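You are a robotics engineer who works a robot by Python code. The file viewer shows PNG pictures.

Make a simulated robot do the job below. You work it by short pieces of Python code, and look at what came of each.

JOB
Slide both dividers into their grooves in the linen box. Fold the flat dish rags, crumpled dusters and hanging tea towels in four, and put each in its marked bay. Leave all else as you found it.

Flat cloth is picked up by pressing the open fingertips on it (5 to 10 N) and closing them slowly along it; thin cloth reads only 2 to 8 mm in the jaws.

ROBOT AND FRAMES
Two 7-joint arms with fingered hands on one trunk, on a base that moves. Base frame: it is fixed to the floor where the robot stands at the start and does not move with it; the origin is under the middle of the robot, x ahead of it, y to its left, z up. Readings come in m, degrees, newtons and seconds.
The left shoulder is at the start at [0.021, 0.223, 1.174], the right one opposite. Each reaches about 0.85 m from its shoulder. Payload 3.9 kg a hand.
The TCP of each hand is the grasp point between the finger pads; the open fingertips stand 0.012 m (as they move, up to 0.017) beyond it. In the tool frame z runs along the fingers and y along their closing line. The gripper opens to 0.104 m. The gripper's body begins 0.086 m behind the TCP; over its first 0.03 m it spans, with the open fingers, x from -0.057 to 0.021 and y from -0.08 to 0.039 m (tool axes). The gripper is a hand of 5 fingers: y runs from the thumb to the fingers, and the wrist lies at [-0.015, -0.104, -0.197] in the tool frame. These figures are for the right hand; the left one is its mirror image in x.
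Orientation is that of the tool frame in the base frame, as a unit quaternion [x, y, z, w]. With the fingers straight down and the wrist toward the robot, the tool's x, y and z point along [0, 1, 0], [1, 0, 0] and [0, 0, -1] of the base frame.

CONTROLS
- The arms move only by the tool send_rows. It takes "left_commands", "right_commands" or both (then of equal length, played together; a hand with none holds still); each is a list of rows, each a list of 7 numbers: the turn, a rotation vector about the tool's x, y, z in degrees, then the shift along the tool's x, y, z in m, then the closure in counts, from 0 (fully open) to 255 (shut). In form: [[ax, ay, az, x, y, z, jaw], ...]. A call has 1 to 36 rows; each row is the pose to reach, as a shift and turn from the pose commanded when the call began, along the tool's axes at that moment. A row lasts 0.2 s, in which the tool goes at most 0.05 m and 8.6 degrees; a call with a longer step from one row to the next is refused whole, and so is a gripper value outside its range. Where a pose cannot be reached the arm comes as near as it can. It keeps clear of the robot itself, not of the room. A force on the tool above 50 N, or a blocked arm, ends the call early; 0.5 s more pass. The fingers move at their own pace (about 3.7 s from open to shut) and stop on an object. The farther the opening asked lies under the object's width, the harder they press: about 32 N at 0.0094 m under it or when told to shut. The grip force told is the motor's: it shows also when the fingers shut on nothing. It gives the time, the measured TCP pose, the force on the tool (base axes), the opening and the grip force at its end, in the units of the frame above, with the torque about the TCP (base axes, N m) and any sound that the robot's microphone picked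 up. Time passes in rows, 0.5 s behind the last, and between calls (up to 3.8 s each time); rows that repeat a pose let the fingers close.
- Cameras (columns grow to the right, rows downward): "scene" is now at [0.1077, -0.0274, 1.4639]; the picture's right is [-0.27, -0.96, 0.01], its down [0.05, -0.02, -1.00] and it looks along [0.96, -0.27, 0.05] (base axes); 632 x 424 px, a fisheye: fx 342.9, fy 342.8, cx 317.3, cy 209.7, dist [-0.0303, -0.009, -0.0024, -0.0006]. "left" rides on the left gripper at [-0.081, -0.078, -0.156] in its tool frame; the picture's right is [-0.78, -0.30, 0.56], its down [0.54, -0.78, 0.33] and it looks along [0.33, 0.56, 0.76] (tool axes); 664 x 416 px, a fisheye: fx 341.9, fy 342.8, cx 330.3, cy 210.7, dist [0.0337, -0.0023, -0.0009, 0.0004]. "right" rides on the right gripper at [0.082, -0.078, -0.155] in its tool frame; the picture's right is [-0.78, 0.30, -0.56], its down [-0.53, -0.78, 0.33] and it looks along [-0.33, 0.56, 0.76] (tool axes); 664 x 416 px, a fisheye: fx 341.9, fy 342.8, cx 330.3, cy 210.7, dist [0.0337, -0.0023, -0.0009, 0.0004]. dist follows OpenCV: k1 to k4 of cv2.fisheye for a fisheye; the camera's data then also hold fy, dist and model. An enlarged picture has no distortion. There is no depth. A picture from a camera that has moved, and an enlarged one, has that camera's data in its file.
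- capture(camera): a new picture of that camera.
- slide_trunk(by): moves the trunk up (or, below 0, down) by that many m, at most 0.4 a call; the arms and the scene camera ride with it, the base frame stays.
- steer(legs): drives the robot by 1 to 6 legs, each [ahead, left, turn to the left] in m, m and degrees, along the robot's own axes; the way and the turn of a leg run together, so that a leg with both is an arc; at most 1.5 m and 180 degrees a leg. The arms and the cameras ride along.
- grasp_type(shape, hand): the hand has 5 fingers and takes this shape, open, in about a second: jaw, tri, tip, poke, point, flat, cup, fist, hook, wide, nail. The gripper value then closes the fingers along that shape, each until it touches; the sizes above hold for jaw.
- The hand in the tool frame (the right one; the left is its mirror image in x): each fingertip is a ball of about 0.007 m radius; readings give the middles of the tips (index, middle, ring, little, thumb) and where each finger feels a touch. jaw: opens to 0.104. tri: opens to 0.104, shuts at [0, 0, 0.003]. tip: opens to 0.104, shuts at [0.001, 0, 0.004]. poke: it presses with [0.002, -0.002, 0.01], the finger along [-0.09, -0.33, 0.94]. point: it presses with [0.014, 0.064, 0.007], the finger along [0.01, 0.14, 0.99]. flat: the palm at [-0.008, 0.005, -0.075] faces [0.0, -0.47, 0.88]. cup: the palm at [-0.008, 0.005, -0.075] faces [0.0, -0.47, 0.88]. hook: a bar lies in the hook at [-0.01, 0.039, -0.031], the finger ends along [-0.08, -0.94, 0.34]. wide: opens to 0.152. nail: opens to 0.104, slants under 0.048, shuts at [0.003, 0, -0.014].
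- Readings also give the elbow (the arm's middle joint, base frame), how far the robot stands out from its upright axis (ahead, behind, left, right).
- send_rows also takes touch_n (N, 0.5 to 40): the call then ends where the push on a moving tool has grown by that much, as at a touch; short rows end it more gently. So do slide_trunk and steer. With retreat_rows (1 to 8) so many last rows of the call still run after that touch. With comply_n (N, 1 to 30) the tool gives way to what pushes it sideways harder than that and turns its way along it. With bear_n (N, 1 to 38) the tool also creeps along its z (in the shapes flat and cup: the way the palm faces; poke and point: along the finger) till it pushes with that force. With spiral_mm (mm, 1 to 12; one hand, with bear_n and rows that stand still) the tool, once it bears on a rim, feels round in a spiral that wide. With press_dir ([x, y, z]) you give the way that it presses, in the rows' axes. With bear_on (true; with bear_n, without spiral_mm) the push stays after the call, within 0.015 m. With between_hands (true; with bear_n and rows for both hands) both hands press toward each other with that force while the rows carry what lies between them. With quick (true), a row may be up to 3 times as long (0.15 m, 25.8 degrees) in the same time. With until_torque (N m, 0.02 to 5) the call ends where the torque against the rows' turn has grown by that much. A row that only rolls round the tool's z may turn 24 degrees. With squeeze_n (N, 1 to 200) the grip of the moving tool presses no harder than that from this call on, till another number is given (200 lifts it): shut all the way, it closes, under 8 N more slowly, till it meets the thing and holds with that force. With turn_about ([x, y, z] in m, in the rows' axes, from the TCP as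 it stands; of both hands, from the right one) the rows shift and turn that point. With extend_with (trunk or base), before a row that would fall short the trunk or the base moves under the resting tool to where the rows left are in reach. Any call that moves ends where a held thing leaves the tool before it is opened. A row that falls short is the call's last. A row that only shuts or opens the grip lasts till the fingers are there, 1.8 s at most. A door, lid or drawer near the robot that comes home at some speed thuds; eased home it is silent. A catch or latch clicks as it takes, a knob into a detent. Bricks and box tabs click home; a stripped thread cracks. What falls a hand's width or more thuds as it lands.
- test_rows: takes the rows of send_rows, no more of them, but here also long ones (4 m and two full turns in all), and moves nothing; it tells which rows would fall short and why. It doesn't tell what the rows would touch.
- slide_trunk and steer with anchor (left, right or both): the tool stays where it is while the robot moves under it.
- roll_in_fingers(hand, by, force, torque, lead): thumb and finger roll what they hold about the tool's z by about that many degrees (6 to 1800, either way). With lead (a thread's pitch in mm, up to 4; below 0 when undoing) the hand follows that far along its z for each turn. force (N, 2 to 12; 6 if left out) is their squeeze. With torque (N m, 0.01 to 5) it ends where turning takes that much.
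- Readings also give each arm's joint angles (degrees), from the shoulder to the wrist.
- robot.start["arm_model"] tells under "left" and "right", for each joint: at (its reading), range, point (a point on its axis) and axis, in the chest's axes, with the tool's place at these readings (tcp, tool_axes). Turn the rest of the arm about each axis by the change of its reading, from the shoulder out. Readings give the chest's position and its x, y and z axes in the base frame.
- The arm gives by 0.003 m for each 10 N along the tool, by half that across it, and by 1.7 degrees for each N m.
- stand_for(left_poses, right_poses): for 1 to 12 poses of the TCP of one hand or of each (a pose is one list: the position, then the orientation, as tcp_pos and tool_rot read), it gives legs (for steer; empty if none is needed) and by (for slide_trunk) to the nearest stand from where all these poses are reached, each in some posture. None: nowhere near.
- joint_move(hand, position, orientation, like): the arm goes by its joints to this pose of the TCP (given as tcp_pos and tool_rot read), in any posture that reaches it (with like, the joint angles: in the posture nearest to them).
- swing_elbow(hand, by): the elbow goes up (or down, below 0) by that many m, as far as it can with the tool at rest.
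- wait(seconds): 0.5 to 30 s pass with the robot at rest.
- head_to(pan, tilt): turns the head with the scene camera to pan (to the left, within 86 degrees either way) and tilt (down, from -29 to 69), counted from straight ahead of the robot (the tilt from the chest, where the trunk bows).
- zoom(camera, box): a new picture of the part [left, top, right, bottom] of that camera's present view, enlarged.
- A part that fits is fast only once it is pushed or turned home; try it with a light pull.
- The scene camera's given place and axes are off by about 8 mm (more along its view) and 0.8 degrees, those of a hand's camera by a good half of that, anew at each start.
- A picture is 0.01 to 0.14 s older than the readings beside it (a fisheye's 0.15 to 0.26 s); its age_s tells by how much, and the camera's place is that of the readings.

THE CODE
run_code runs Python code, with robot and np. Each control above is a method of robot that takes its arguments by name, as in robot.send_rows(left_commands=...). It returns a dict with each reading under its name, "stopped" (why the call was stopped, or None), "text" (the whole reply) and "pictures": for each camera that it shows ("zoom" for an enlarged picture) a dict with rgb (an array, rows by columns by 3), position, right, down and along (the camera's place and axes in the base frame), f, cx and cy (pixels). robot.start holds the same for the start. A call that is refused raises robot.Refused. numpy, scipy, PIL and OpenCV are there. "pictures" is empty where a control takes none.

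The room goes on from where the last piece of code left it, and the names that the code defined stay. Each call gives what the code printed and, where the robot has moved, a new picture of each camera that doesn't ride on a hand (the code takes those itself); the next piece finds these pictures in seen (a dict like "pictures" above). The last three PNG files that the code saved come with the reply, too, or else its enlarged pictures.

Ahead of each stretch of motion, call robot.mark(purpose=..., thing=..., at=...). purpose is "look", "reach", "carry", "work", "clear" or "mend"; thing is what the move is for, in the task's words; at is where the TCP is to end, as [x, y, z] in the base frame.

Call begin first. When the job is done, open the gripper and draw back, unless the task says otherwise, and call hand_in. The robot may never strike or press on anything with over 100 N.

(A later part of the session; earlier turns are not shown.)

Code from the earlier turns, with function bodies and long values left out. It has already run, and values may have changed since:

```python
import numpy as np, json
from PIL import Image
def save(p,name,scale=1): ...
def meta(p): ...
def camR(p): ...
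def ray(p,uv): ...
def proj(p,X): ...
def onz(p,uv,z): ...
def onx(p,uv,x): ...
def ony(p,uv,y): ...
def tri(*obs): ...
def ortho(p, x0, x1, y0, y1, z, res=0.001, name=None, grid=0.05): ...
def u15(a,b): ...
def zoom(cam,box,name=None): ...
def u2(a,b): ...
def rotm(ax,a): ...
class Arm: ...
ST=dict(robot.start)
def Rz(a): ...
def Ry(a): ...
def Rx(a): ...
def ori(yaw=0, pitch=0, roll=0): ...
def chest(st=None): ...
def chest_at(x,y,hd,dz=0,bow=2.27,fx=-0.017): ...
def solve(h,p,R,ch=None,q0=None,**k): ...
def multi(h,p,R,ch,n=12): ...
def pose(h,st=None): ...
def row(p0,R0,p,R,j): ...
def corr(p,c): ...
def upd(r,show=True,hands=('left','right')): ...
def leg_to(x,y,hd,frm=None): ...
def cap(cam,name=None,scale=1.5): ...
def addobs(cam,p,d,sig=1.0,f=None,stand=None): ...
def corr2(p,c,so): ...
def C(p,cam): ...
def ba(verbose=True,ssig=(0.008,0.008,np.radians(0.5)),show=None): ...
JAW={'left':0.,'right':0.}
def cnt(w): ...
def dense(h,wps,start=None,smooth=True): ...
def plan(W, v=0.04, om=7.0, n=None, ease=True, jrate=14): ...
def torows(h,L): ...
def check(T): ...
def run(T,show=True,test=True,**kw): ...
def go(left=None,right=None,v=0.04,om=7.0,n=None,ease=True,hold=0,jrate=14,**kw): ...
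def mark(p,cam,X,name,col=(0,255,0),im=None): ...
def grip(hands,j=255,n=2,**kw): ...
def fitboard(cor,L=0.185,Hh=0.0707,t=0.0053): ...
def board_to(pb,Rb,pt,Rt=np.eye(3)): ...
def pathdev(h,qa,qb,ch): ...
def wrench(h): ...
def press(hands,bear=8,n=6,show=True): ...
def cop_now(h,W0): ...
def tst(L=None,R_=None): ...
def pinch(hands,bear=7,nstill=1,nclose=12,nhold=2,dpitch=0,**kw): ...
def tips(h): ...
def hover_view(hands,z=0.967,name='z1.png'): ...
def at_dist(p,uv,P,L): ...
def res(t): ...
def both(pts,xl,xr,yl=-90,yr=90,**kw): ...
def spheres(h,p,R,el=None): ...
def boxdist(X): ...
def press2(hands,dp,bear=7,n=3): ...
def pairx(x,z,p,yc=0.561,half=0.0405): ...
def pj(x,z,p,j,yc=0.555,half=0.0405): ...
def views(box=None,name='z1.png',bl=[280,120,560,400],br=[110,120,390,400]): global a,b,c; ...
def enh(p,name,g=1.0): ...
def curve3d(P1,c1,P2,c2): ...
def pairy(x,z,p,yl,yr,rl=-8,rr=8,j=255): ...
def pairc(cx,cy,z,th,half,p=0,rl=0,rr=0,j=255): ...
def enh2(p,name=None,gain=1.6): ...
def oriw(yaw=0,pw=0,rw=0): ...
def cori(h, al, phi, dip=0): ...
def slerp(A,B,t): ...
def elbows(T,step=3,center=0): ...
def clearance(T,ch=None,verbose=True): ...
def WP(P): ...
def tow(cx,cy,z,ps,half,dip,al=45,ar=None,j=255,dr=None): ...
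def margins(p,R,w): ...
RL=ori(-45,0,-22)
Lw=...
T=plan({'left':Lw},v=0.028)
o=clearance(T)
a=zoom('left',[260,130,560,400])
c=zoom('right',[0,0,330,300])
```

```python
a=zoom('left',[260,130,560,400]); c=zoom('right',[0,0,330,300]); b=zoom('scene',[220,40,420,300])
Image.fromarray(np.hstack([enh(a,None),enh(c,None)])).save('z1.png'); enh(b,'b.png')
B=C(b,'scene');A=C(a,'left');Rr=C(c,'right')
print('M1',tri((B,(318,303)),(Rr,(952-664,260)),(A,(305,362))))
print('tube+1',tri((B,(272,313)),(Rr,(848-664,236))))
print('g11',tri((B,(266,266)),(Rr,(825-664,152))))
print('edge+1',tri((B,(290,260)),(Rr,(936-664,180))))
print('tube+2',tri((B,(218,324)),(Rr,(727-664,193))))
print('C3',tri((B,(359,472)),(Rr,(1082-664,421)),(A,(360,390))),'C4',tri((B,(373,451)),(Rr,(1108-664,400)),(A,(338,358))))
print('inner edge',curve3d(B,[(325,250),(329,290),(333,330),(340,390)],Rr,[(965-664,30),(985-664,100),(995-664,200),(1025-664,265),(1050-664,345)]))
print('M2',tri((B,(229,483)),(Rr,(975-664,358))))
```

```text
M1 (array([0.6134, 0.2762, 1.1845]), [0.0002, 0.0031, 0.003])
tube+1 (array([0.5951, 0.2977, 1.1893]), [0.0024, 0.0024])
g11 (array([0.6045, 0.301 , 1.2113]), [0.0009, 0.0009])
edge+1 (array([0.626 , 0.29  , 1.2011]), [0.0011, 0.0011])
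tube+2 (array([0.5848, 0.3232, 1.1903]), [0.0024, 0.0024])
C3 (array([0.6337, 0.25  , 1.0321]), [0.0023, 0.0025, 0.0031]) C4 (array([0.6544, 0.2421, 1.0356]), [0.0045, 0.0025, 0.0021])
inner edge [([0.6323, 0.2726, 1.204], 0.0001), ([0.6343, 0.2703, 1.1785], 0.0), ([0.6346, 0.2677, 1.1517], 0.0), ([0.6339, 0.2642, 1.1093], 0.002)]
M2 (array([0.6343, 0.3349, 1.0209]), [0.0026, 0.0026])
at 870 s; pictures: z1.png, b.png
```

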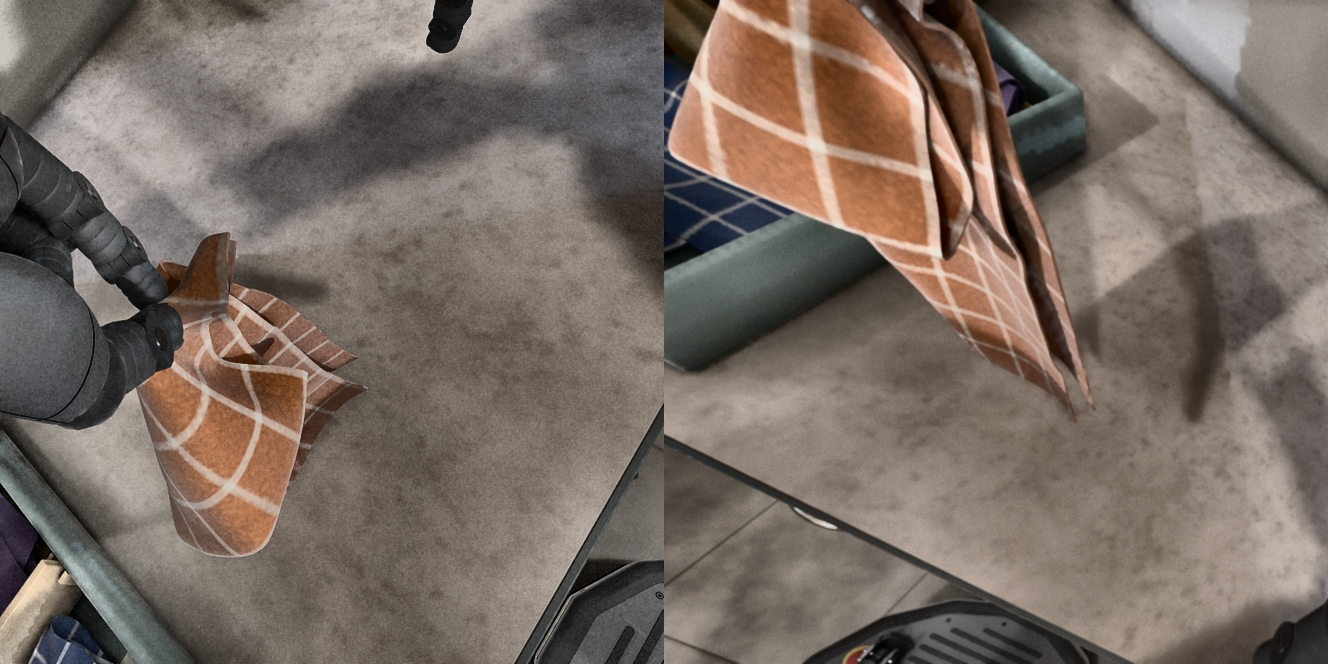

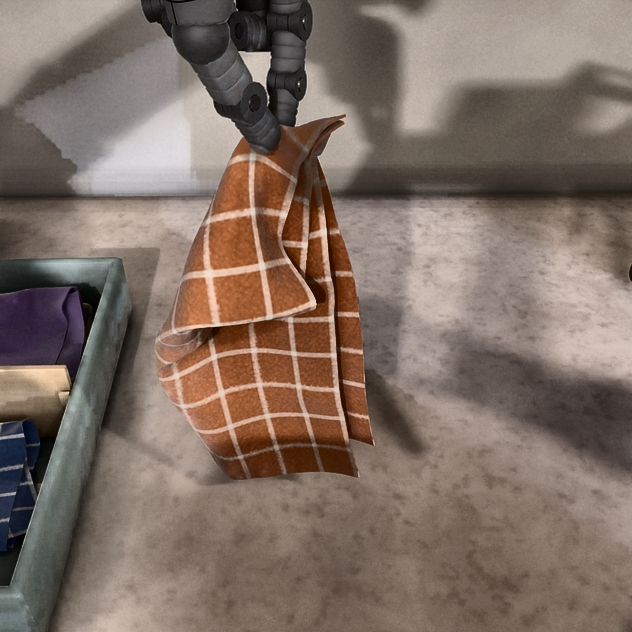

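```python
b2=zoom('scene',[110,195,215,290]); enh(b2,'b.png'); o=ortho(C(b2,'scene'),0.54,0.76,0.45,0.67,0.98,res=0.00033,name='o.png',grid=0.02)
for al,phi,dip in[(70,-25,0),(70,-25,15),(65,-30,20)]:
    RR=cori('right',al,phi,dip); j=cnt(0.05)
    Rw=[((0.63,0.15,1.11),slerp(pose('right')[1],RR,0.6),cnt(0.065)),((0.643,0.215,1.07),RR,j),((0.643,0.268,1.056),RR,j)]
    T=plan({'right':Rw},v=0.03); o=clearance(T); elbows(T,8)
```

```text
rows 15 hands 0.125 (row 0, spheres 11/11) box 0.180 (row 14) top 0.064 wall 0.441 ik 0.0000
right
   0 [0.604 0.091 1.175] [ 138.   56. -107.  119.   98.  -75.   62.] [ 0.358 -0.206  1.325] 0.0
   8 [0.634 0.164 1.099] [ 113.   67. -109.  136.   41.  -40.  122.] [ 0.355 -0.24   1.23 ] 0.0
   14 [0.643 0.268 1.056] [  84.   47. -100.  135.   -4.  -58.  159.] [ 0.452 -0.173  1.149] 0.0
rows 15 hands 0.117 (row 14, spheres 1/11) box 0.181 (row 14) top 0.066 wall 0.441 ik 0.0000
right
   0 [0.604 0.091 1.176] [ 138.   55. -107.  118.   99.  -75.   62.] [ 0.359 -0.205  1.327] 0.0
   8 [0.634 0.163 1.099] [ 120.   63. -111.  132.   63.  -43.  113.] [ 0.364 -0.231  1.254] 0.0
   14 [0.643 0.268 1.056] [  96.   46. -103.  133.   21.  -53.  158.] [ 0.457 -0.17   1.196] 0.0
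rows 14 hands 0.093 (row 13, spheres 1/11) box 0.179 (row 13) top 0.074 wall 0.441 ik 0.0000
right
   0 [0.604 0.091 1.176] [ 138.   55. -107.  118.   98.  -76.   62.] [ 0.36  -0.205  1.327] 0.0
   8 [0.636 0.171 1.094] [ 120.   60. -111.  133.   59.  -48.  123.] [ 0.38  -0.22   1.263] 0.0
   13 [0.643 0.268 1.056] [ 103.   42. -106.  133.   30.  -59.  158.] [ 0.469 -0.152  1.23 ] 0.0
at 870 s; pictures: b.png, o.png
```

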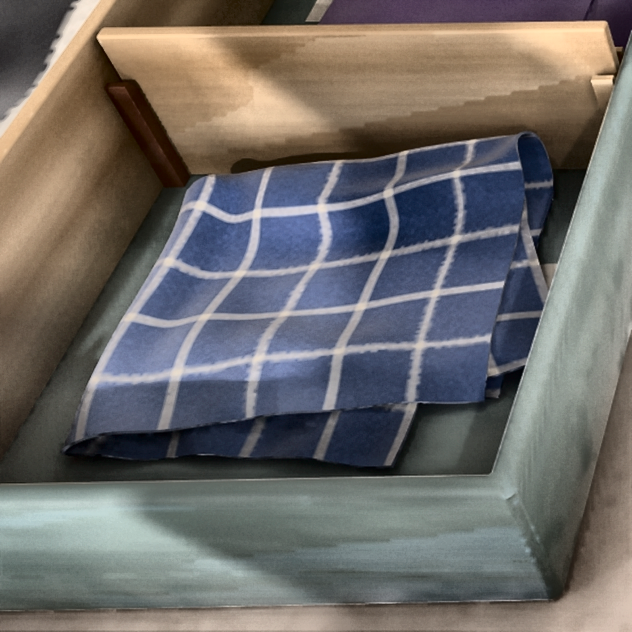

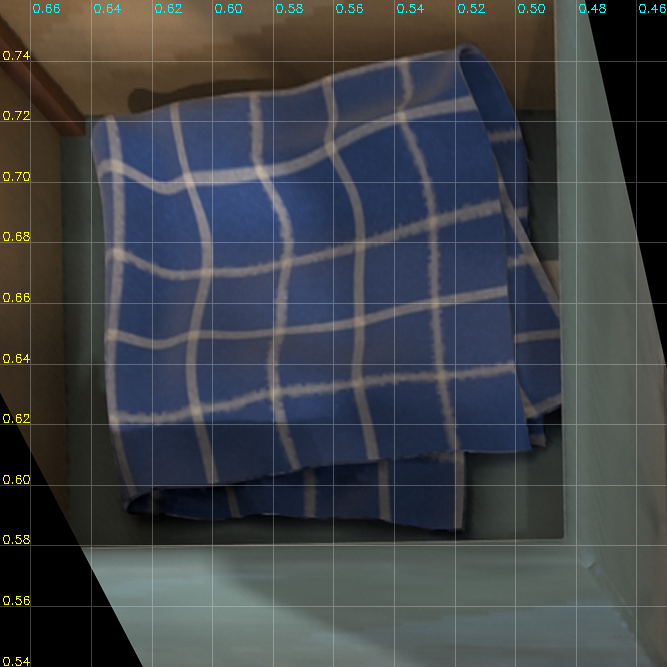

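```python
RR=cori('right',70,-25,15); j=cnt(0.05)
Rw=[((0.63,0.15,1.11),slerp(pose('right')[1],RR,0.6),cnt(0.065)),((0.643,0.215,1.07),RR,j),((0.643,0.273,1.056),RR,j)]
T=plan({'right':Rw},v=0.028); o=clearance(T)
robot.mark(purpose='mend',thing='orange dish rag, take its lower corners',at=[0.643,0.273,1.056])
r=run(T)
a=zoom('left',[300,130,560,400]); c=zoom('right',[150,120,410,380]); b=zoom('scene',[240,140,400,290]); Image.fromarray(np.hstack([enh(a,None),enh(c,None)])).save('z1.png'); enh(b,'b.png')
```

```text
rows 15 hands 0.113 (row 14, spheres 1/11) box 0.176 (row 14) top 0.066 wall 0.441 ik 0.0000
t 873.8 stopped: None base [0.2043, 0.2769, -0.3] chest [0.1801, 0.2776, 1.1868]
  right [0.6439 0.2728 1.0555] ypr [-18.1  -6.   61.5] F [-0.6, -0.8, 0.2] M [0.04, 0.04, -0.03] w 0.0498 g 0.1 q [90.0, 45.9, -96.6, 132.5, 22.3, -55.1, 154.0] el [0.458, -0.168, 1.176]
  | right joints allow a turn about the tool's z of: [60.0, -70.0]
at 874 s; pictures: scene, z1.png, b.png
```

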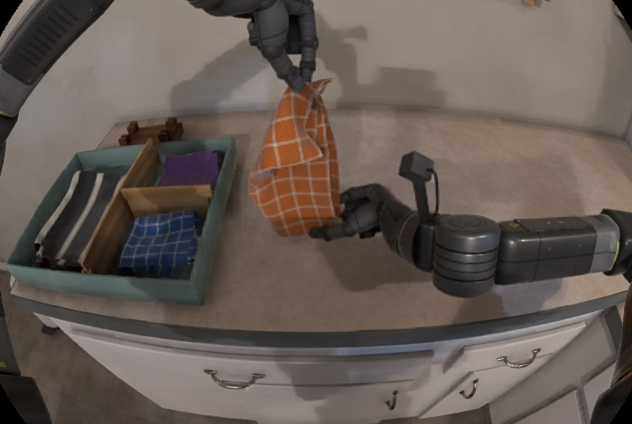

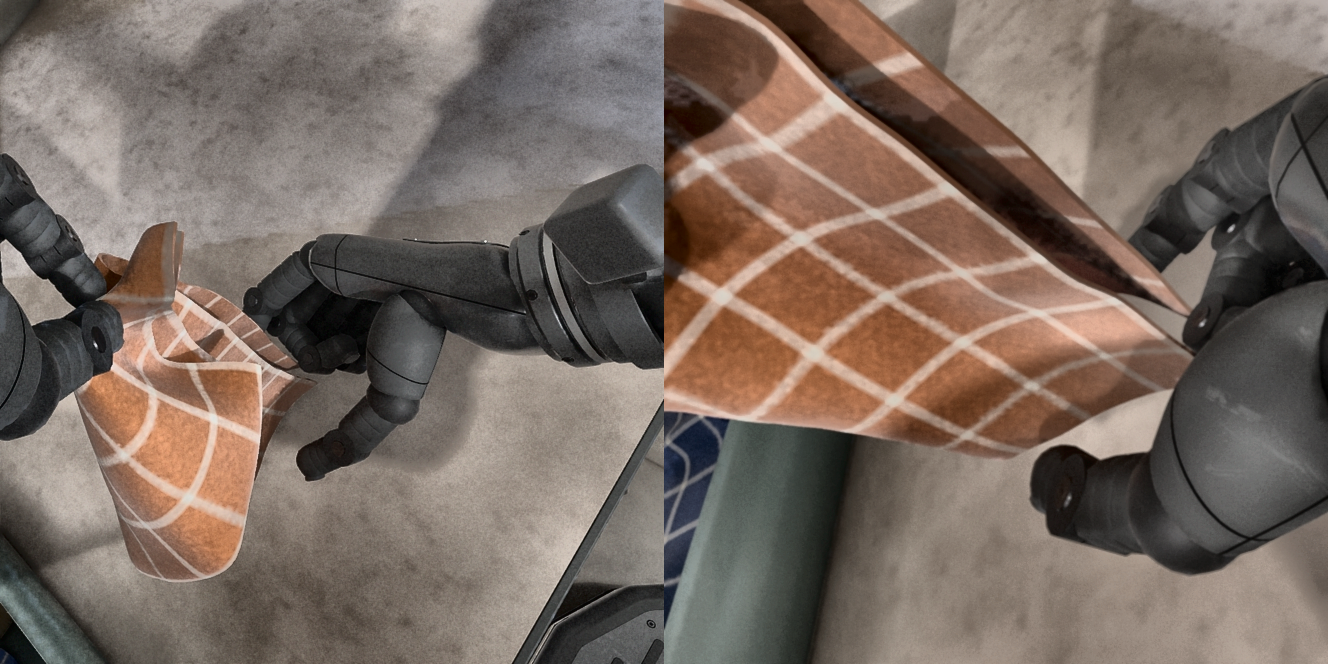

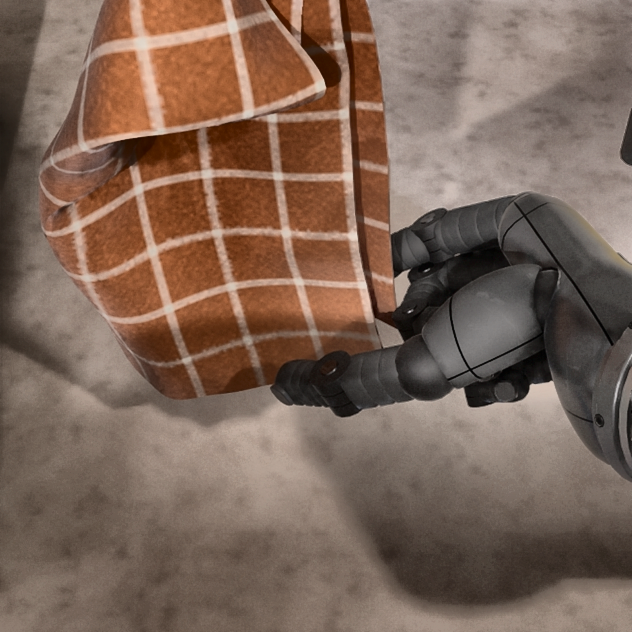

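```python
js=list(np.linspace(JAW['right'],255,10)[1:])+[255]*2
r=upd(robot.send_rows(right_commands=[[0,0,0,0,0,0,float(x)] for x in js],squeeze_n=12)); JAW['right']=255
print(ST['right_fingertips'])
a=zoom('left',[300,130,560,400]); c=zoom('right',[150,120,410,380]); b=zoom('scene',[240,140,400,290]); Image.fromarray(np.hstack([enh(a,None),enh(c,None)])).save('z1.png'); enh(b,'b.png')
```

```text
t 879.1 stopped: None base [0.2043, 0.2769, -0.3] chest [0.18, 0.2775, 1.1868]
  left [0.6399 0.3009 1.2656] ypr [-30.2   6.2 -10.2] F [0.3, -0.2, 0.1] M [0.03, 0.04, -0.02] w 0.0097 g 12.3 q [116.0, 33.7, -72.1, 100.4, 93.9, -77.7, 46.5] el [0.477, 0.665, 1.308]
  right [0.6429 0.2725 1.0555] ypr [-18.1  -6.   61.5] F [-0.6, -0.9, 0.3] M [0.03, 0.06, -0.01] w 0.0054 g 11.9 q [89.9, 46.0, -96.6, 132.7, 22.2, -55.2, 154.0] el [0.458, -0.169, 1.176]
  | left_mean force: [0.38, -0.14, 0.06]
  | right_mean force: [-0.66, -0.85, 0.25]
  | right joints allow a turn about the tool's z of: [60.0, -70.0]
[[0.0017, 0.0065, 0.0027], [-0.0079, -0.0018, -0.0596], [-0.0251, -0.0042, -0.0664], [-0.0371, -0.0049, -0.0703], [-0.0005, -0.0084, 0.002]]
at 880 s; pictures: scene, z1.png, b.png
```

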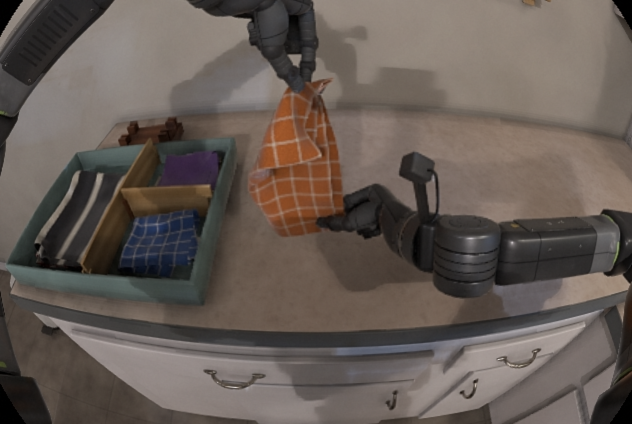

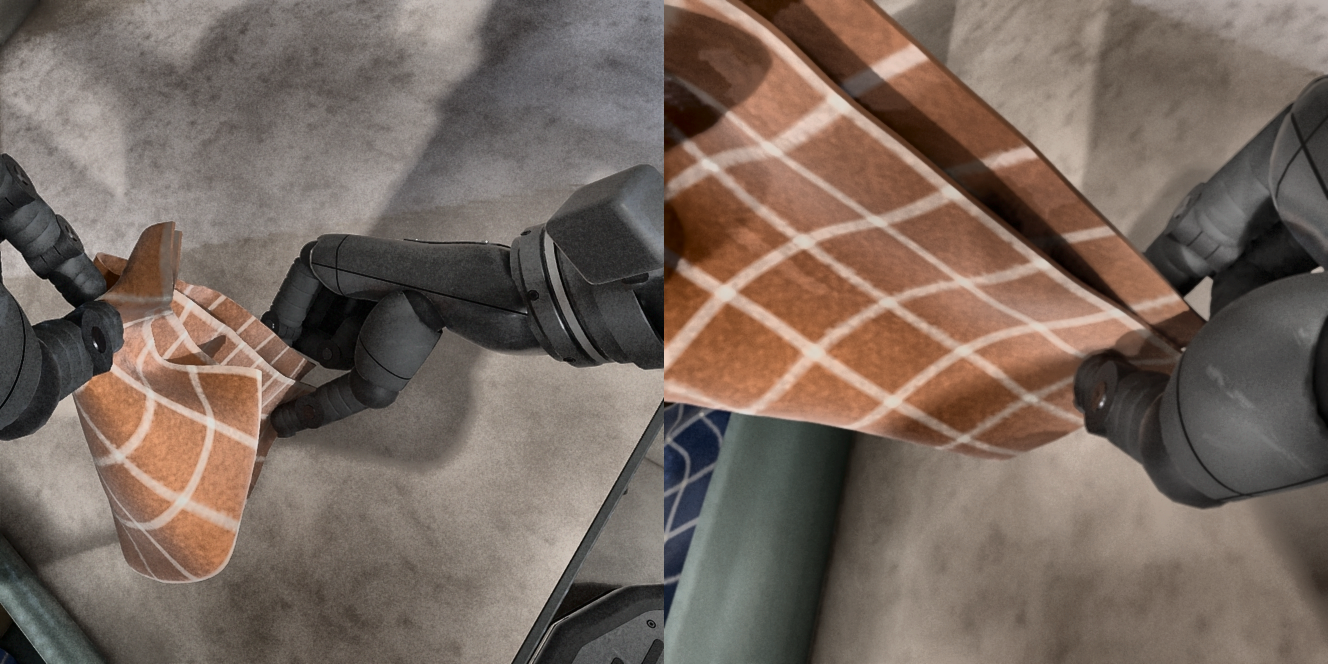

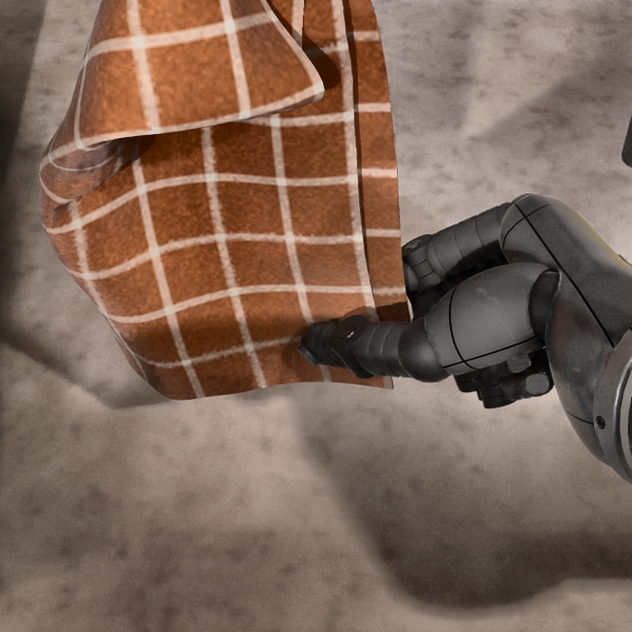

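```python
pl_,Rl0=pose('left'); pr_,Rr0=pose('right')
Lend=np.array([0.575,0.165,1.135]); rel0=pr_-pl_; rel1=np.array([0.145,-0.145,0]); Rl1=ori(-28,0,-5); Rr1=ori(40,0,15)
Lw=[];Rw=[]
for t in(0.25,0.5,0.75,1):
    pl=pl_+(Lend-pl_)*t; pl[2]=pl_[2]+(Lend[2]-pl_[2])*t**2
    om_=np.arccos(rel0@rel1/np.linalg.norm(rel0)/np.linalg.norm(rel1)); u=(np.sin((1-t)*om_)*rel0/np.linalg.norm(rel0)+np.sin(t*om_)*rel1/np.linalg.norm(rel1))/np.sin(om_)
    Lw.append((pl,slerp(Rl0,Rl1,t),255)); Rw.append((pl+u*0.204,slerp(Rr0,Rr1,t),255))
print([w[0].round(3) for w in Rw])
T=plan({'left':Lw,'right':Rw},v=0.025,om=6); o=clearance(T); elbows(T,8); assert o[:,0].min()>0.02
for h in T: T[h]+=[T[h][-1]]
robot.mark(purpose='mend',thing='orange dish rag, hang it from its open edge',at=Rw[-1][0].tolist())
r=run(T)
views([320,100,520,300],bl=[260,60,660,416],br=[10,60,410,416])
```

```text
[array([0.678, 0.19 , 1.076]), array([0.706, 0.118, 1.097]), array([0.721, 0.06 , 1.119]), array([0.719, 0.021, 1.135])]
rows 16 hands 0.108 (row 3, spheres 0/11) box 0.186 (row 0) top 0.069 wall 0.348 ik 0.0000
left
   0 [0.638 0.297 1.265] [116.  33. -72. 100.  94. -78.  47.] [0.479 0.662 1.309] 0.0
   8 [0.604 0.227 1.227] [118.  22. -77. 103.  89. -79.  60.] [0.499 0.606 1.326] 0.0
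   15 [0.575 0.165 1.135] [114.  11. -85. 107.  80. -76.  75.] [0.522 0.544 1.31 ] 0.0
right
   0 [0.647 0.263 1.058] [ 91.  48. -97. 132.  24. -51. 151.] [ 0.45  -0.177  1.182] 0.0
   8 [0.71  0.106 1.101] [ 118.   60. -114.  102.  118.  -35.   29.] [ 0.382 -0.22   1.259] 0.0
   15 [0.719 0.021 1.135] [ 118.   55. -106.   81.  127.  -66.  -14.] [ 0.402 -0.203  1.272] 0.0
t 884.2 stopped: None base [0.2043, 0.2769, -0.3] chest [0.1803, 0.2758, 1.1866]
  left [0.5748 0.1648 1.1348] ypr [-28.1  -0.1  -4.8] F [0.7, -0.7, -0.3] M [0.01, 0.02, -0.02] w 0.0097 g 11.5 q [114.5, 11.7, -85.1, 107.8, 80.2, -75.8, 75.2] el [0.519, 0.546, 1.313]
  right [0.7186 0.0207 1.1351] ypr [39.9 -0.1 15.2] F [-0.3, 0.3, -0.1] M [0.0, 0.01, -0.02] w 0.0045 g 12.4 q [116.0, 55.1, -101.7, 81.2, 124.6, -67.5, -12.0] el [0.403, -0.204, 1.266]
  | left joints allow a turn about the tool's z of: [160.0, -100.0]
  | right joints allow a turn about the tool's z of: [150.0, -70.0]
at 884 s; pictures: scene, z1.png, b.png
```

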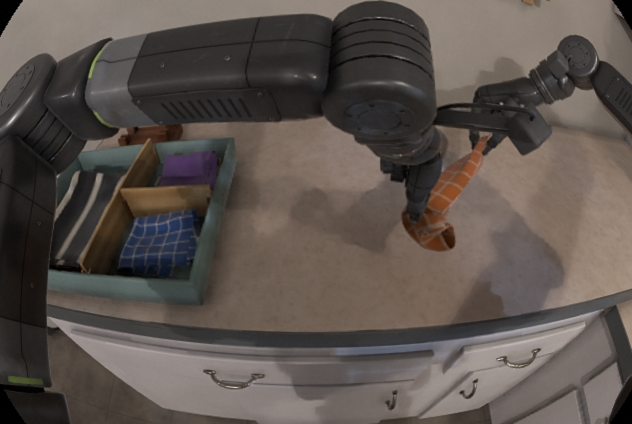

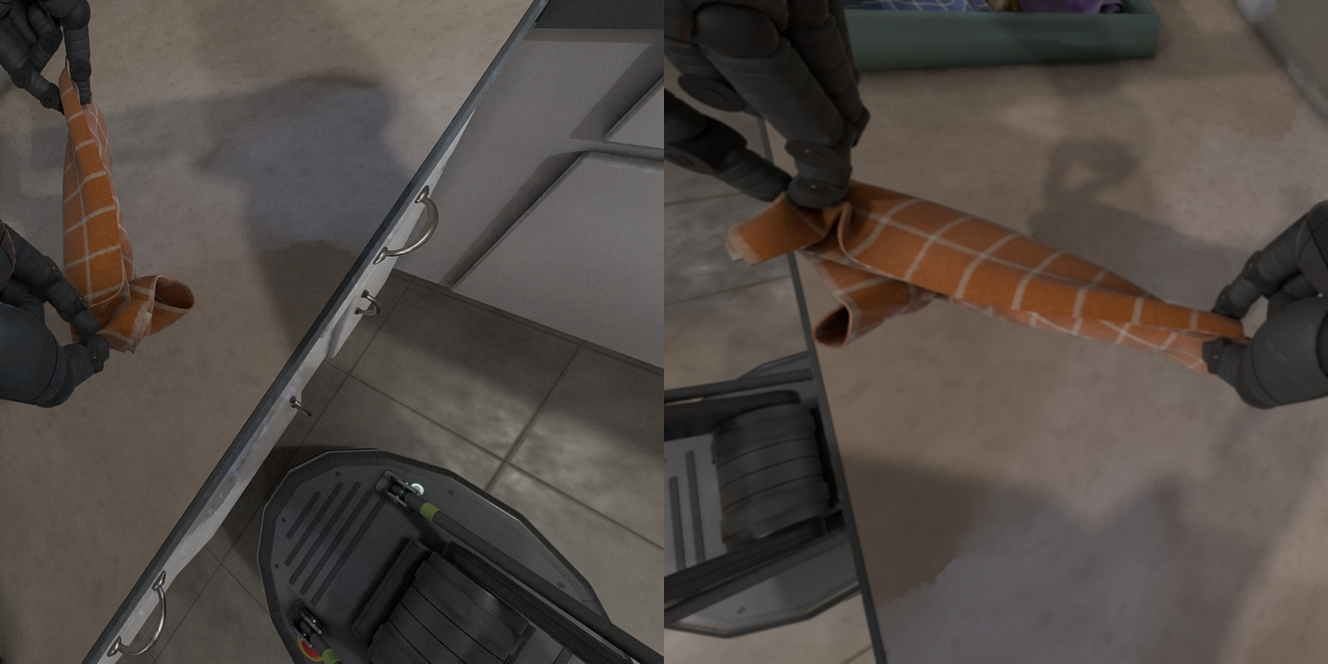

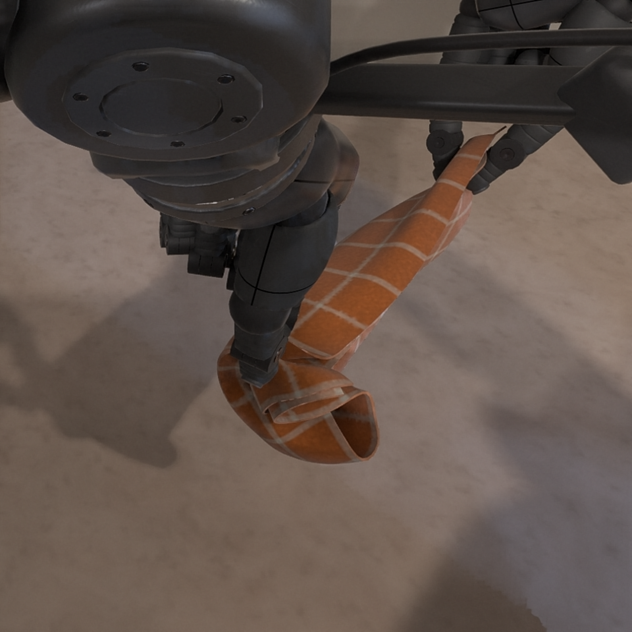

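```python
Lw=[((0.578,0.162,1.125),ori(-80,0,0),255)]; Rw=[((0.718,0.022,1.125),ori(45,0,15),255)]
T=plan({'left':Lw,'right':Rw},v=0.02,om=7); o=clearance(T)
for h in T: T[h]+=[T[h][-1]]
r=run(T)
views([340,110,520,290],bl=[260,60,660,416],br=[10,60,410,416])
```

```text
rows 10 hands 0.129 (row 9, spheres 6/11) box 0.178 (row 9) top 0.183 wall 0.348 ik 0.0000
t 886.7 stopped: None base [0.2043, 0.2769, -0.3] chest [0.1806, 0.276, 1.186]
  left [0.5777 0.1621 1.1249] ypr [-80.1  -0.   -0.3] F [0.7, -0.4, -0.2] M [0.04, 0.09, -0.07] w 0.0097 g 11.8 q [102.1, 14.3, -77.0, 97.9, 98.4, -66.8, 6.9] el [0.537, 0.561, 1.247]
  right [0.7178 0.0223 1.1251] ypr [45.1  0.1 14.6] F [0.0, -0.3, 0.0] M [0.03, 0.02, -0.02] w 0.0045 g 11.9 q [113.6, 54.5, -100.3, 79.7, 126.3, -69.0, -18.1] el [0.409, -0.202, 1.259]
  | left joints allow a turn about the tool's z of: [100.0, -140.0]
  | right joints allow a turn about the tool's z of: [160.0, -60.0]
at 888 s; pictures: scene, z1.png, b.png
```

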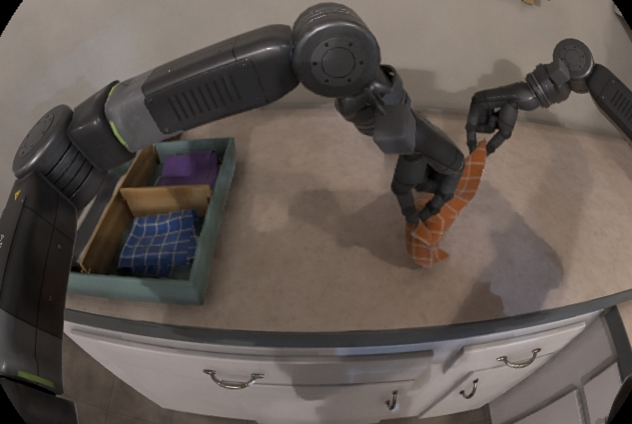

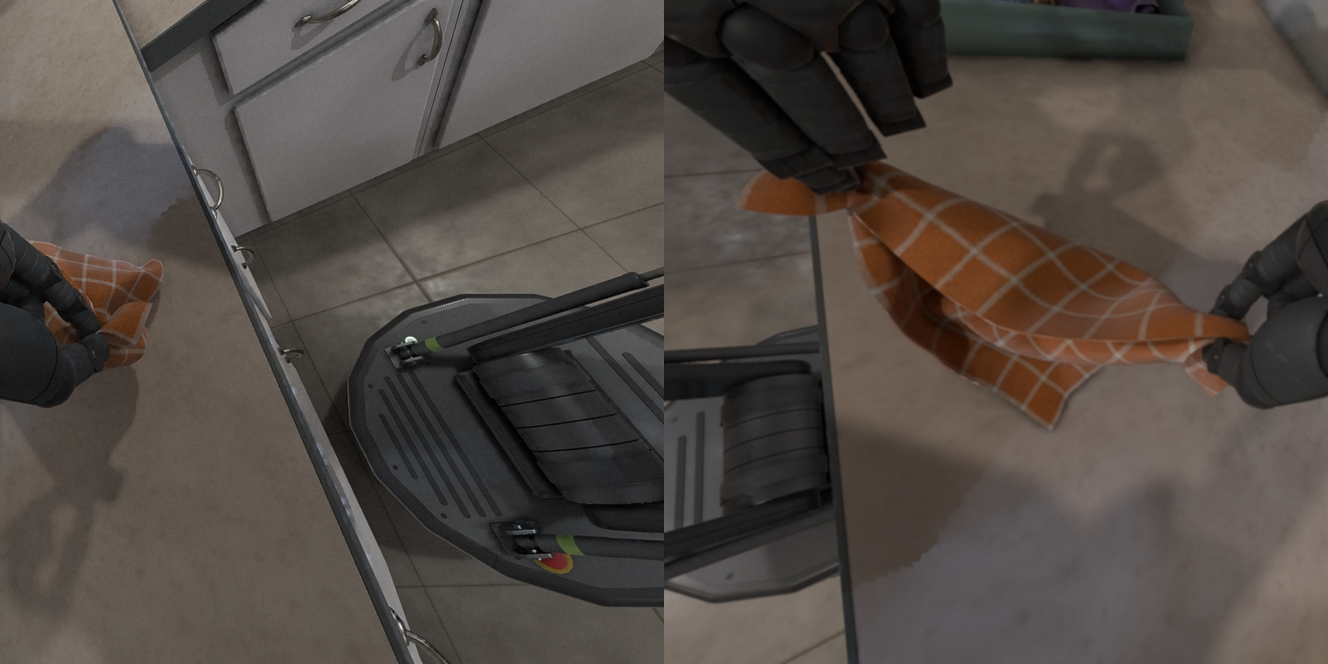

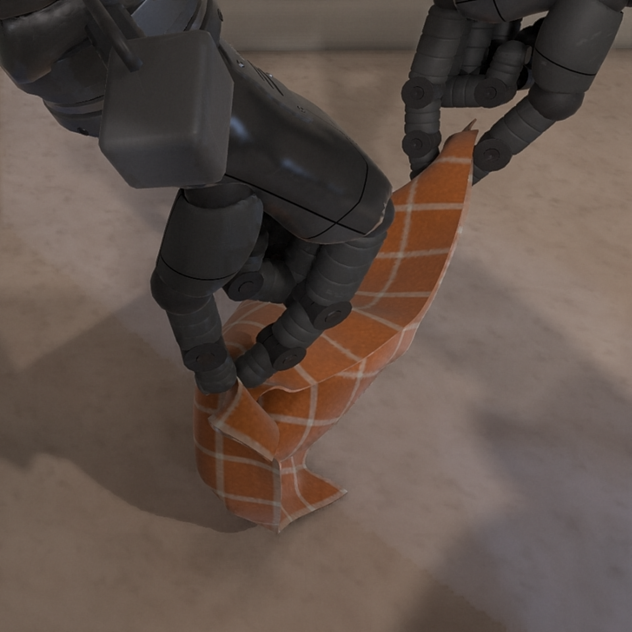

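```python
Lw=[((0.578,0.162,1.125),ori(-80,8,0),255)]; Rw=[((0.717,0.023,1.198),ori(45,0,0),255)]
T=plan({'left':Lw,'right':Rw},v=0.012,om=7); o=clearance(T)
for h in T: T[h]+=[T[h][-1]]*2
r=run(T)
views([340,90,520,290],bl=[260,60,660,416],br=[10,60,410,416])
```

```text
rows 8 hands 0.128 (row 0, spheres 6/11) box 0.151 (row 7) top 0.183 wall 0.350 ik 0.0000
t 891.1 stopped: None base [0.2043, 0.2769, -0.3] chest [0.1807, 0.2762, 1.1849]
  left [0.578  0.1616 1.1252] ypr [-80.    7.9   0.4] F [0.5, -0.5, -0.2] M [0.04, 0.01, -0.03] w 0.0097 g 11.8 q [98.8, 18.6, -75.5, 103.5, 94.3, -60.0, 8.2] el [0.534, 0.585, 1.228]
  right [0.7176 0.0218 1.1981] ypr [45.   0.2  0.4] F [-0.2, -0.1, -0.3] M [0.03, -0.02, -0.03] w 0.0045 g 11.6 q [124.8, 52.5, -100.7, 83.1, 117.2, -71.7, -13.7] el [0.399, -0.194, 1.298]
  | left_mean force: [0.29, -0.49, -0.13]
  | right_mean force: [-0.31, -0.05, -0.24]
  | left joints allow a turn about the tool's z of: [140.0, -170.0]
  | right joints allow a turn about the tool's z of: [160.0, -70.0]
at 892 s; pictures: scene, z1.png, b.png
```

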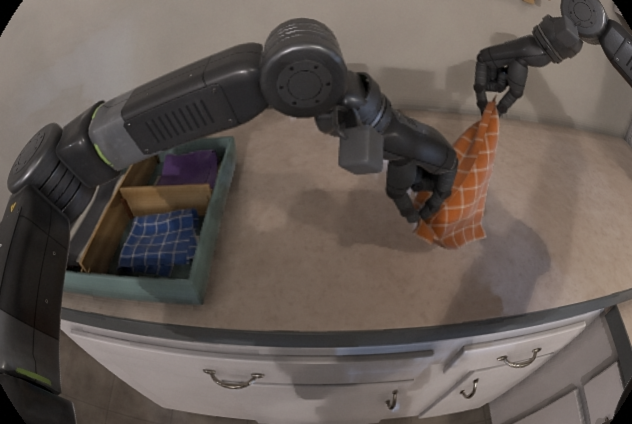

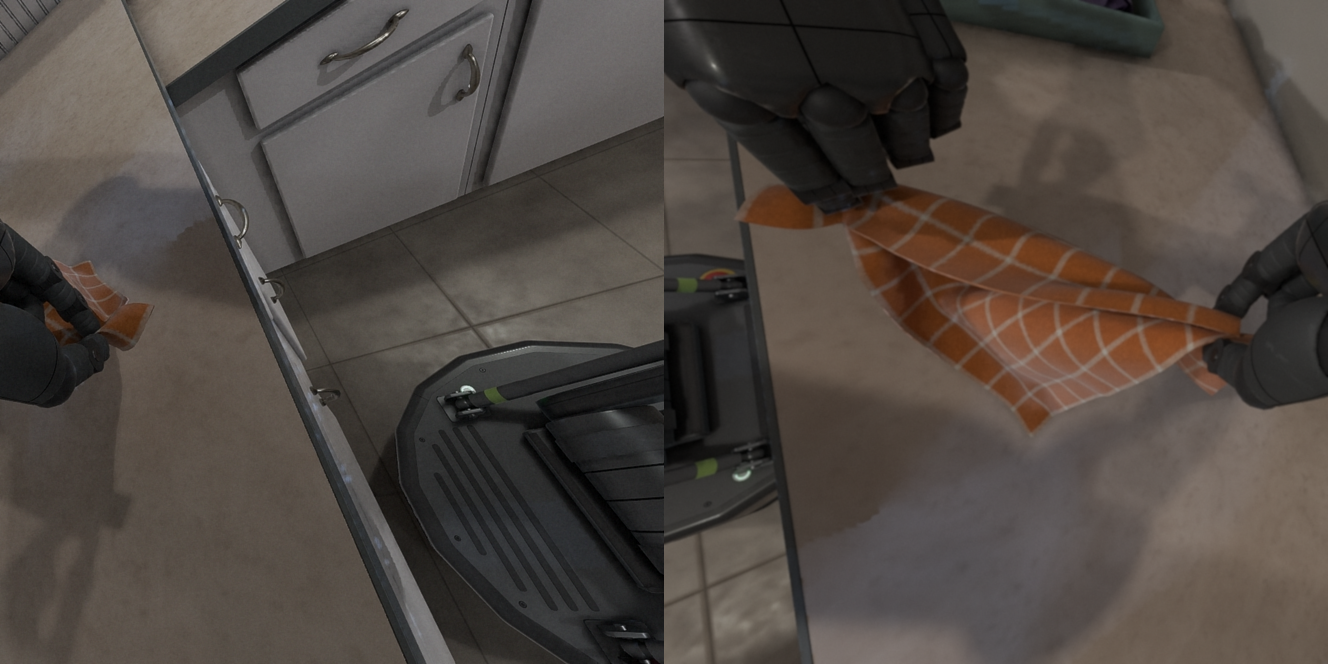

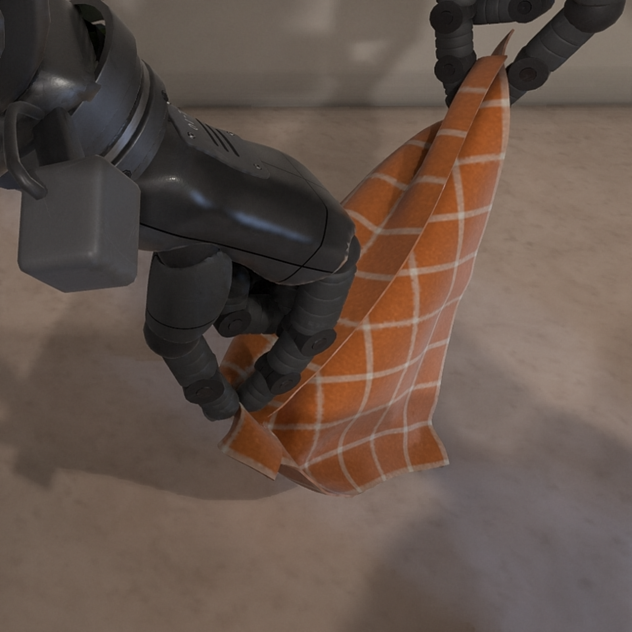

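```python
B=C(b,'scene');A=C(a,'left');Rr=C(c,'right')
def loc(p):
    d=np.array(p)-pose('left')[0]; return np.round([d@[0.7071,-0.7071,0],d@[0.7071,0.7071,0],p[2]],3)
m1=tri((B,(448,464)),(Rr,(1032-664,435)),(A,(91,262))); print('M1',m1,loc(m1[0]))
k=tri((B,(431,423)),(Rr,(1051-664,414))); print('kink',k,loc(k[0]))
for r_ in curve3d(B,[(410,471),(380,483),(355,494),(320,487),(285,465)],Rr,[(1032-664,435),(1005-664,403),(965-664,375),(925-664,346),(885-664,312),(868-664,280),(848-664,230)]): print('short edge',r_,loc(r_[0]))
for r_ in curve3d(B,[(438,390),(446,340),(456,300),(470,265),(487,225),(500,180)],Rr,[(1051-664,414),(1090-664,400),(1130-664,385),(1165-664,368),(1190-664,350),(1215-664,338)]): print('tube',r_,loc(r_[0]))
b2=zoom('scene',[430,130,510,260]); enh(b2,'b.png'); c2=zoom('right',[170,190,360,320]); enh(c2,'c.png')
```

```text
M1 (array([0.6414, 0.0006, 1.0054]), [0.0025, 0.0008, 0.0025]) [ 0.159 -0.069  1.005]
kink (array([0.6536, 0.0112, 1.0273]), [0.0005, 0.0005]) [ 0.16  -0.053  1.027]
short edge ([0.6301, 0.0262, 1.0122], 0.0) [ 0.133 -0.059  1.012]
short edge ([0.613, 0.0522, 1.0224], 0.0) [ 0.102 -0.053  1.022]
short edge ([0.5984, 0.073, 1.031], 0.0001) [ 0.077 -0.048  1.031]
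short edge ([0.5759, 0.107, 1.0643], 0.0001) [ 0.037 -0.04   1.064]
short edge ([0.5722, 0.1301, 1.0851], 0.0001) [ 0.018 -0.026  1.085]
tube ([0.6596, 0.0117, 1.0477], 0.0) [ 0.164 -0.048  1.048]
tube ([0.6721, 0.012, 1.0743], 0.0001) [ 0.172 -0.039  1.074]
tube ([0.6786, 0.0124, 1.0974], 0.0001) [ 0.177 -0.034  1.097]
tube ([0.6799, 0.0129, 1.1198], 0.0001) [ 0.177 -0.033  1.12 ]
tube ([0.6803, 0.0137, 1.1445], 0.0001) [ 0.177 -0.032  1.144]
tube ([0.6837, 0.0153, 1.1685], 0.0001) [ 0.178 -0.029  1.168]
at 892 s; pictures: b.png, c.png
```

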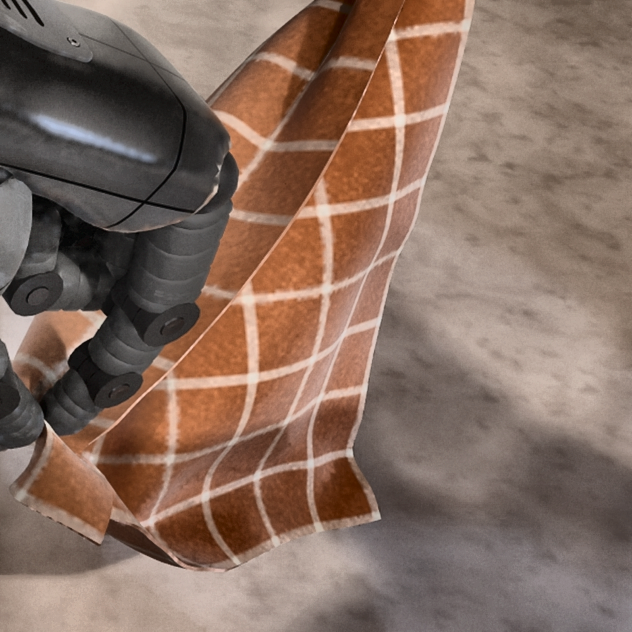

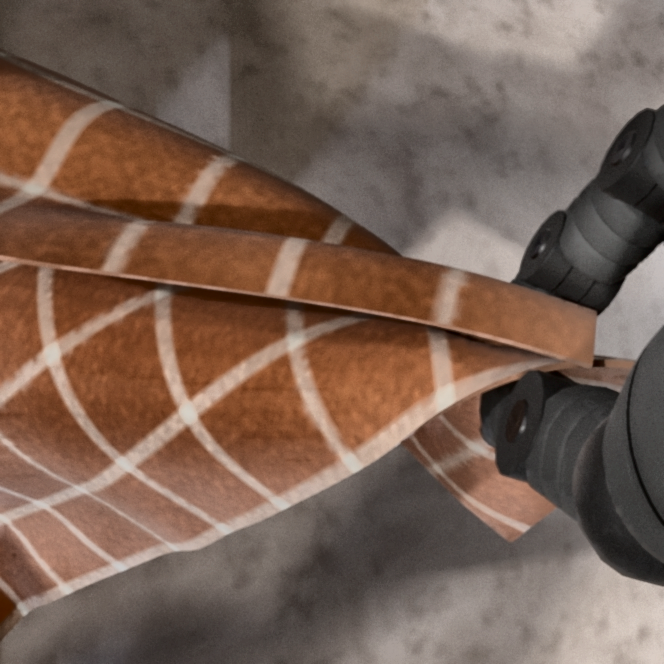

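```python
robot.mark(purpose='mend',thing='orange dish rag, regrip its two loose corners',at=[0.60,0.17,1.08])
j=cnt(0.03); j2=cnt(0.05)
RLg=ori(35,0,-55)
Lw=[((0.59,0.15,1.12),ori(-78,6,0),j),((0.585,0.19,1.125),ori(-45,0,-12),j2),((0.585,0.20,1.11),ori(-5,0,-35),j2),((0.60,0.175,1.085),RLg,j2)]
Rw=[((0.712,0.035,1.215),ori(45,0,-12),255),((0.705,0.05,1.245),ori(45,0,-30),255),((0.70,0.06,1.262),ori(45,0,-44),255),((0.70,0.062,1.268),ori(45,0,-52),255)]
T=plan({'left':Lw,'right':Rw},v=0.025,om=7); o=clearance(T); elbows(T,8); assert o[:,0].min()>0.02
for h in T: T[h]+=[T[h][-1]]*2
r=run(T)
views([350,70,530,290],bl=[260,20,660,380],br=[110,100,460,416])
```

```text
rows 27 hands 0.042 (row 26, spheres 11/11) box 0.118 (row 26) top 0.106 wall 0.361 ik 0.0000
left
   0 [0.58  0.159 1.124] [ 99.  18. -76. 103.  94. -60.   8.] [0.536 0.58  1.228] 0.0
   8 [0.588 0.166 1.122] [101.  18. -78. 102.  91. -62.  23.] [0.534 0.581 1.24 ] 0.0
   16 [0.585 0.199 1.116] [103.  27. -82. 118.  73. -65.  91.] [0.516 0.63  1.248] 0.0
   24 [0.596 0.182 1.09 ] [ 95.  14. -89. 130.  34. -97. 158.] [0.544 0.559 1.202] 0.0
   26 [0.6   0.175 1.085] [  93.    9.  -91.  128.   29. -105.  166.] [0.548 0.528 1.191] 0.0
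right
   0 [0.717 0.023 1.199] [ 125.   53. -101.   84.  117.  -71.  -13.] [ 0.399 -0.196  1.298] 0.0
   8 [0.709 0.042 1.229] [ 133.   51. -103.   97.  100.  -69.   -4.] [ 0.386 -0.19   1.327] 0.0
   16 [0.701 0.058 1.258] [ 140.   48. -106.  108.   83.  -70.    4.] [ 0.378 -0.178  1.354] 0.0
   24 [0.7   0.062 1.268] [ 142.   46. -108.  114.   73.  -71.    8.] [ 0.376 -0.172  1.363] 0.0
   26 [0.7   0.062 1.268] [ 142.   46. -108.  114.   72.  -71.    8.] [ 0.376 -0.171  1.364] 0.0
t 897.6 stopped: None base [0.2043, 0.2769, -0.3] chest [0.1797, 0.2765, 1.187]
  left [0.5996 0.1753 1.085 ] ypr [ 35.2  -0.5 -55.1] F [0.4, 0.0, 0.5] M [0.01, 0.09, -0.03] w 0.0491 g 0.1 q [92.0, 8.8, -90.0, 127.9, 28.8, -105.1, 165.9] el [0.547, 0.529, 1.188]
  right [0.6997 0.0633 1.2676] ypr [ 44.9  -0.1 -52.3] F [-1.5, -0.4, -0.3] M [0.04, -0.16, 0.03] w 0.0042 g 11.8 q [141.8, 45.9, -108.2, 114.7, 71.2, -71.2, 8.7] el [0.376, -0.169, 1.367]
  | left_mean force: [0.31, 0.2, 0.48]
  | right_mean force: [-1.45, -0.38, -0.23]
  | left joints allow a turn about the tool's z of: [270.0, -20.0]
  | right joints allow a turn about the tool's z of: [150.0, -180.0]
at 898 s; pictures: scene, z1.png, b.png
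```

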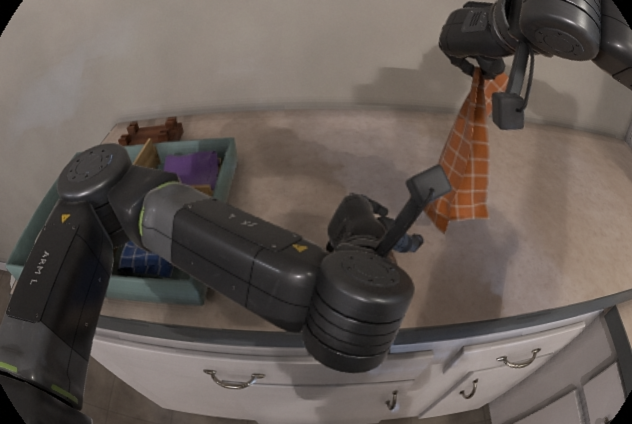

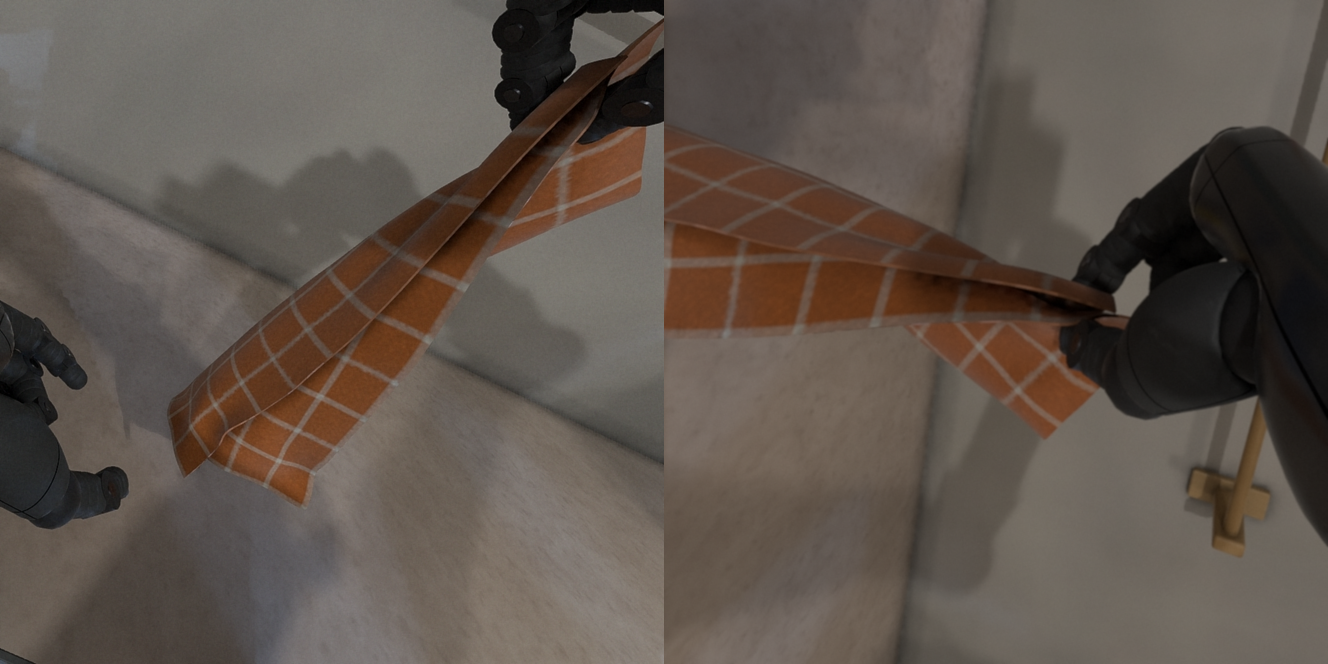

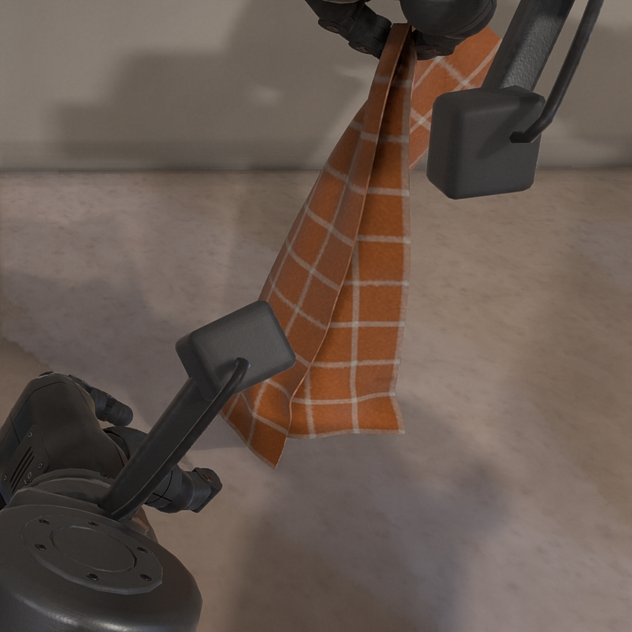

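```python
a=zoom('left',[320,170,500,330]); c=zoom('right',[0,130,250,330]); b=zoom('scene',[415,150,505,245])
Image.fromarray(np.hstack([enh(a,None),enh(c,None)])).save('z1.png'); enh(b,'b.png')
```

```text
at 898 s; pictures: z1.png, b.png
```

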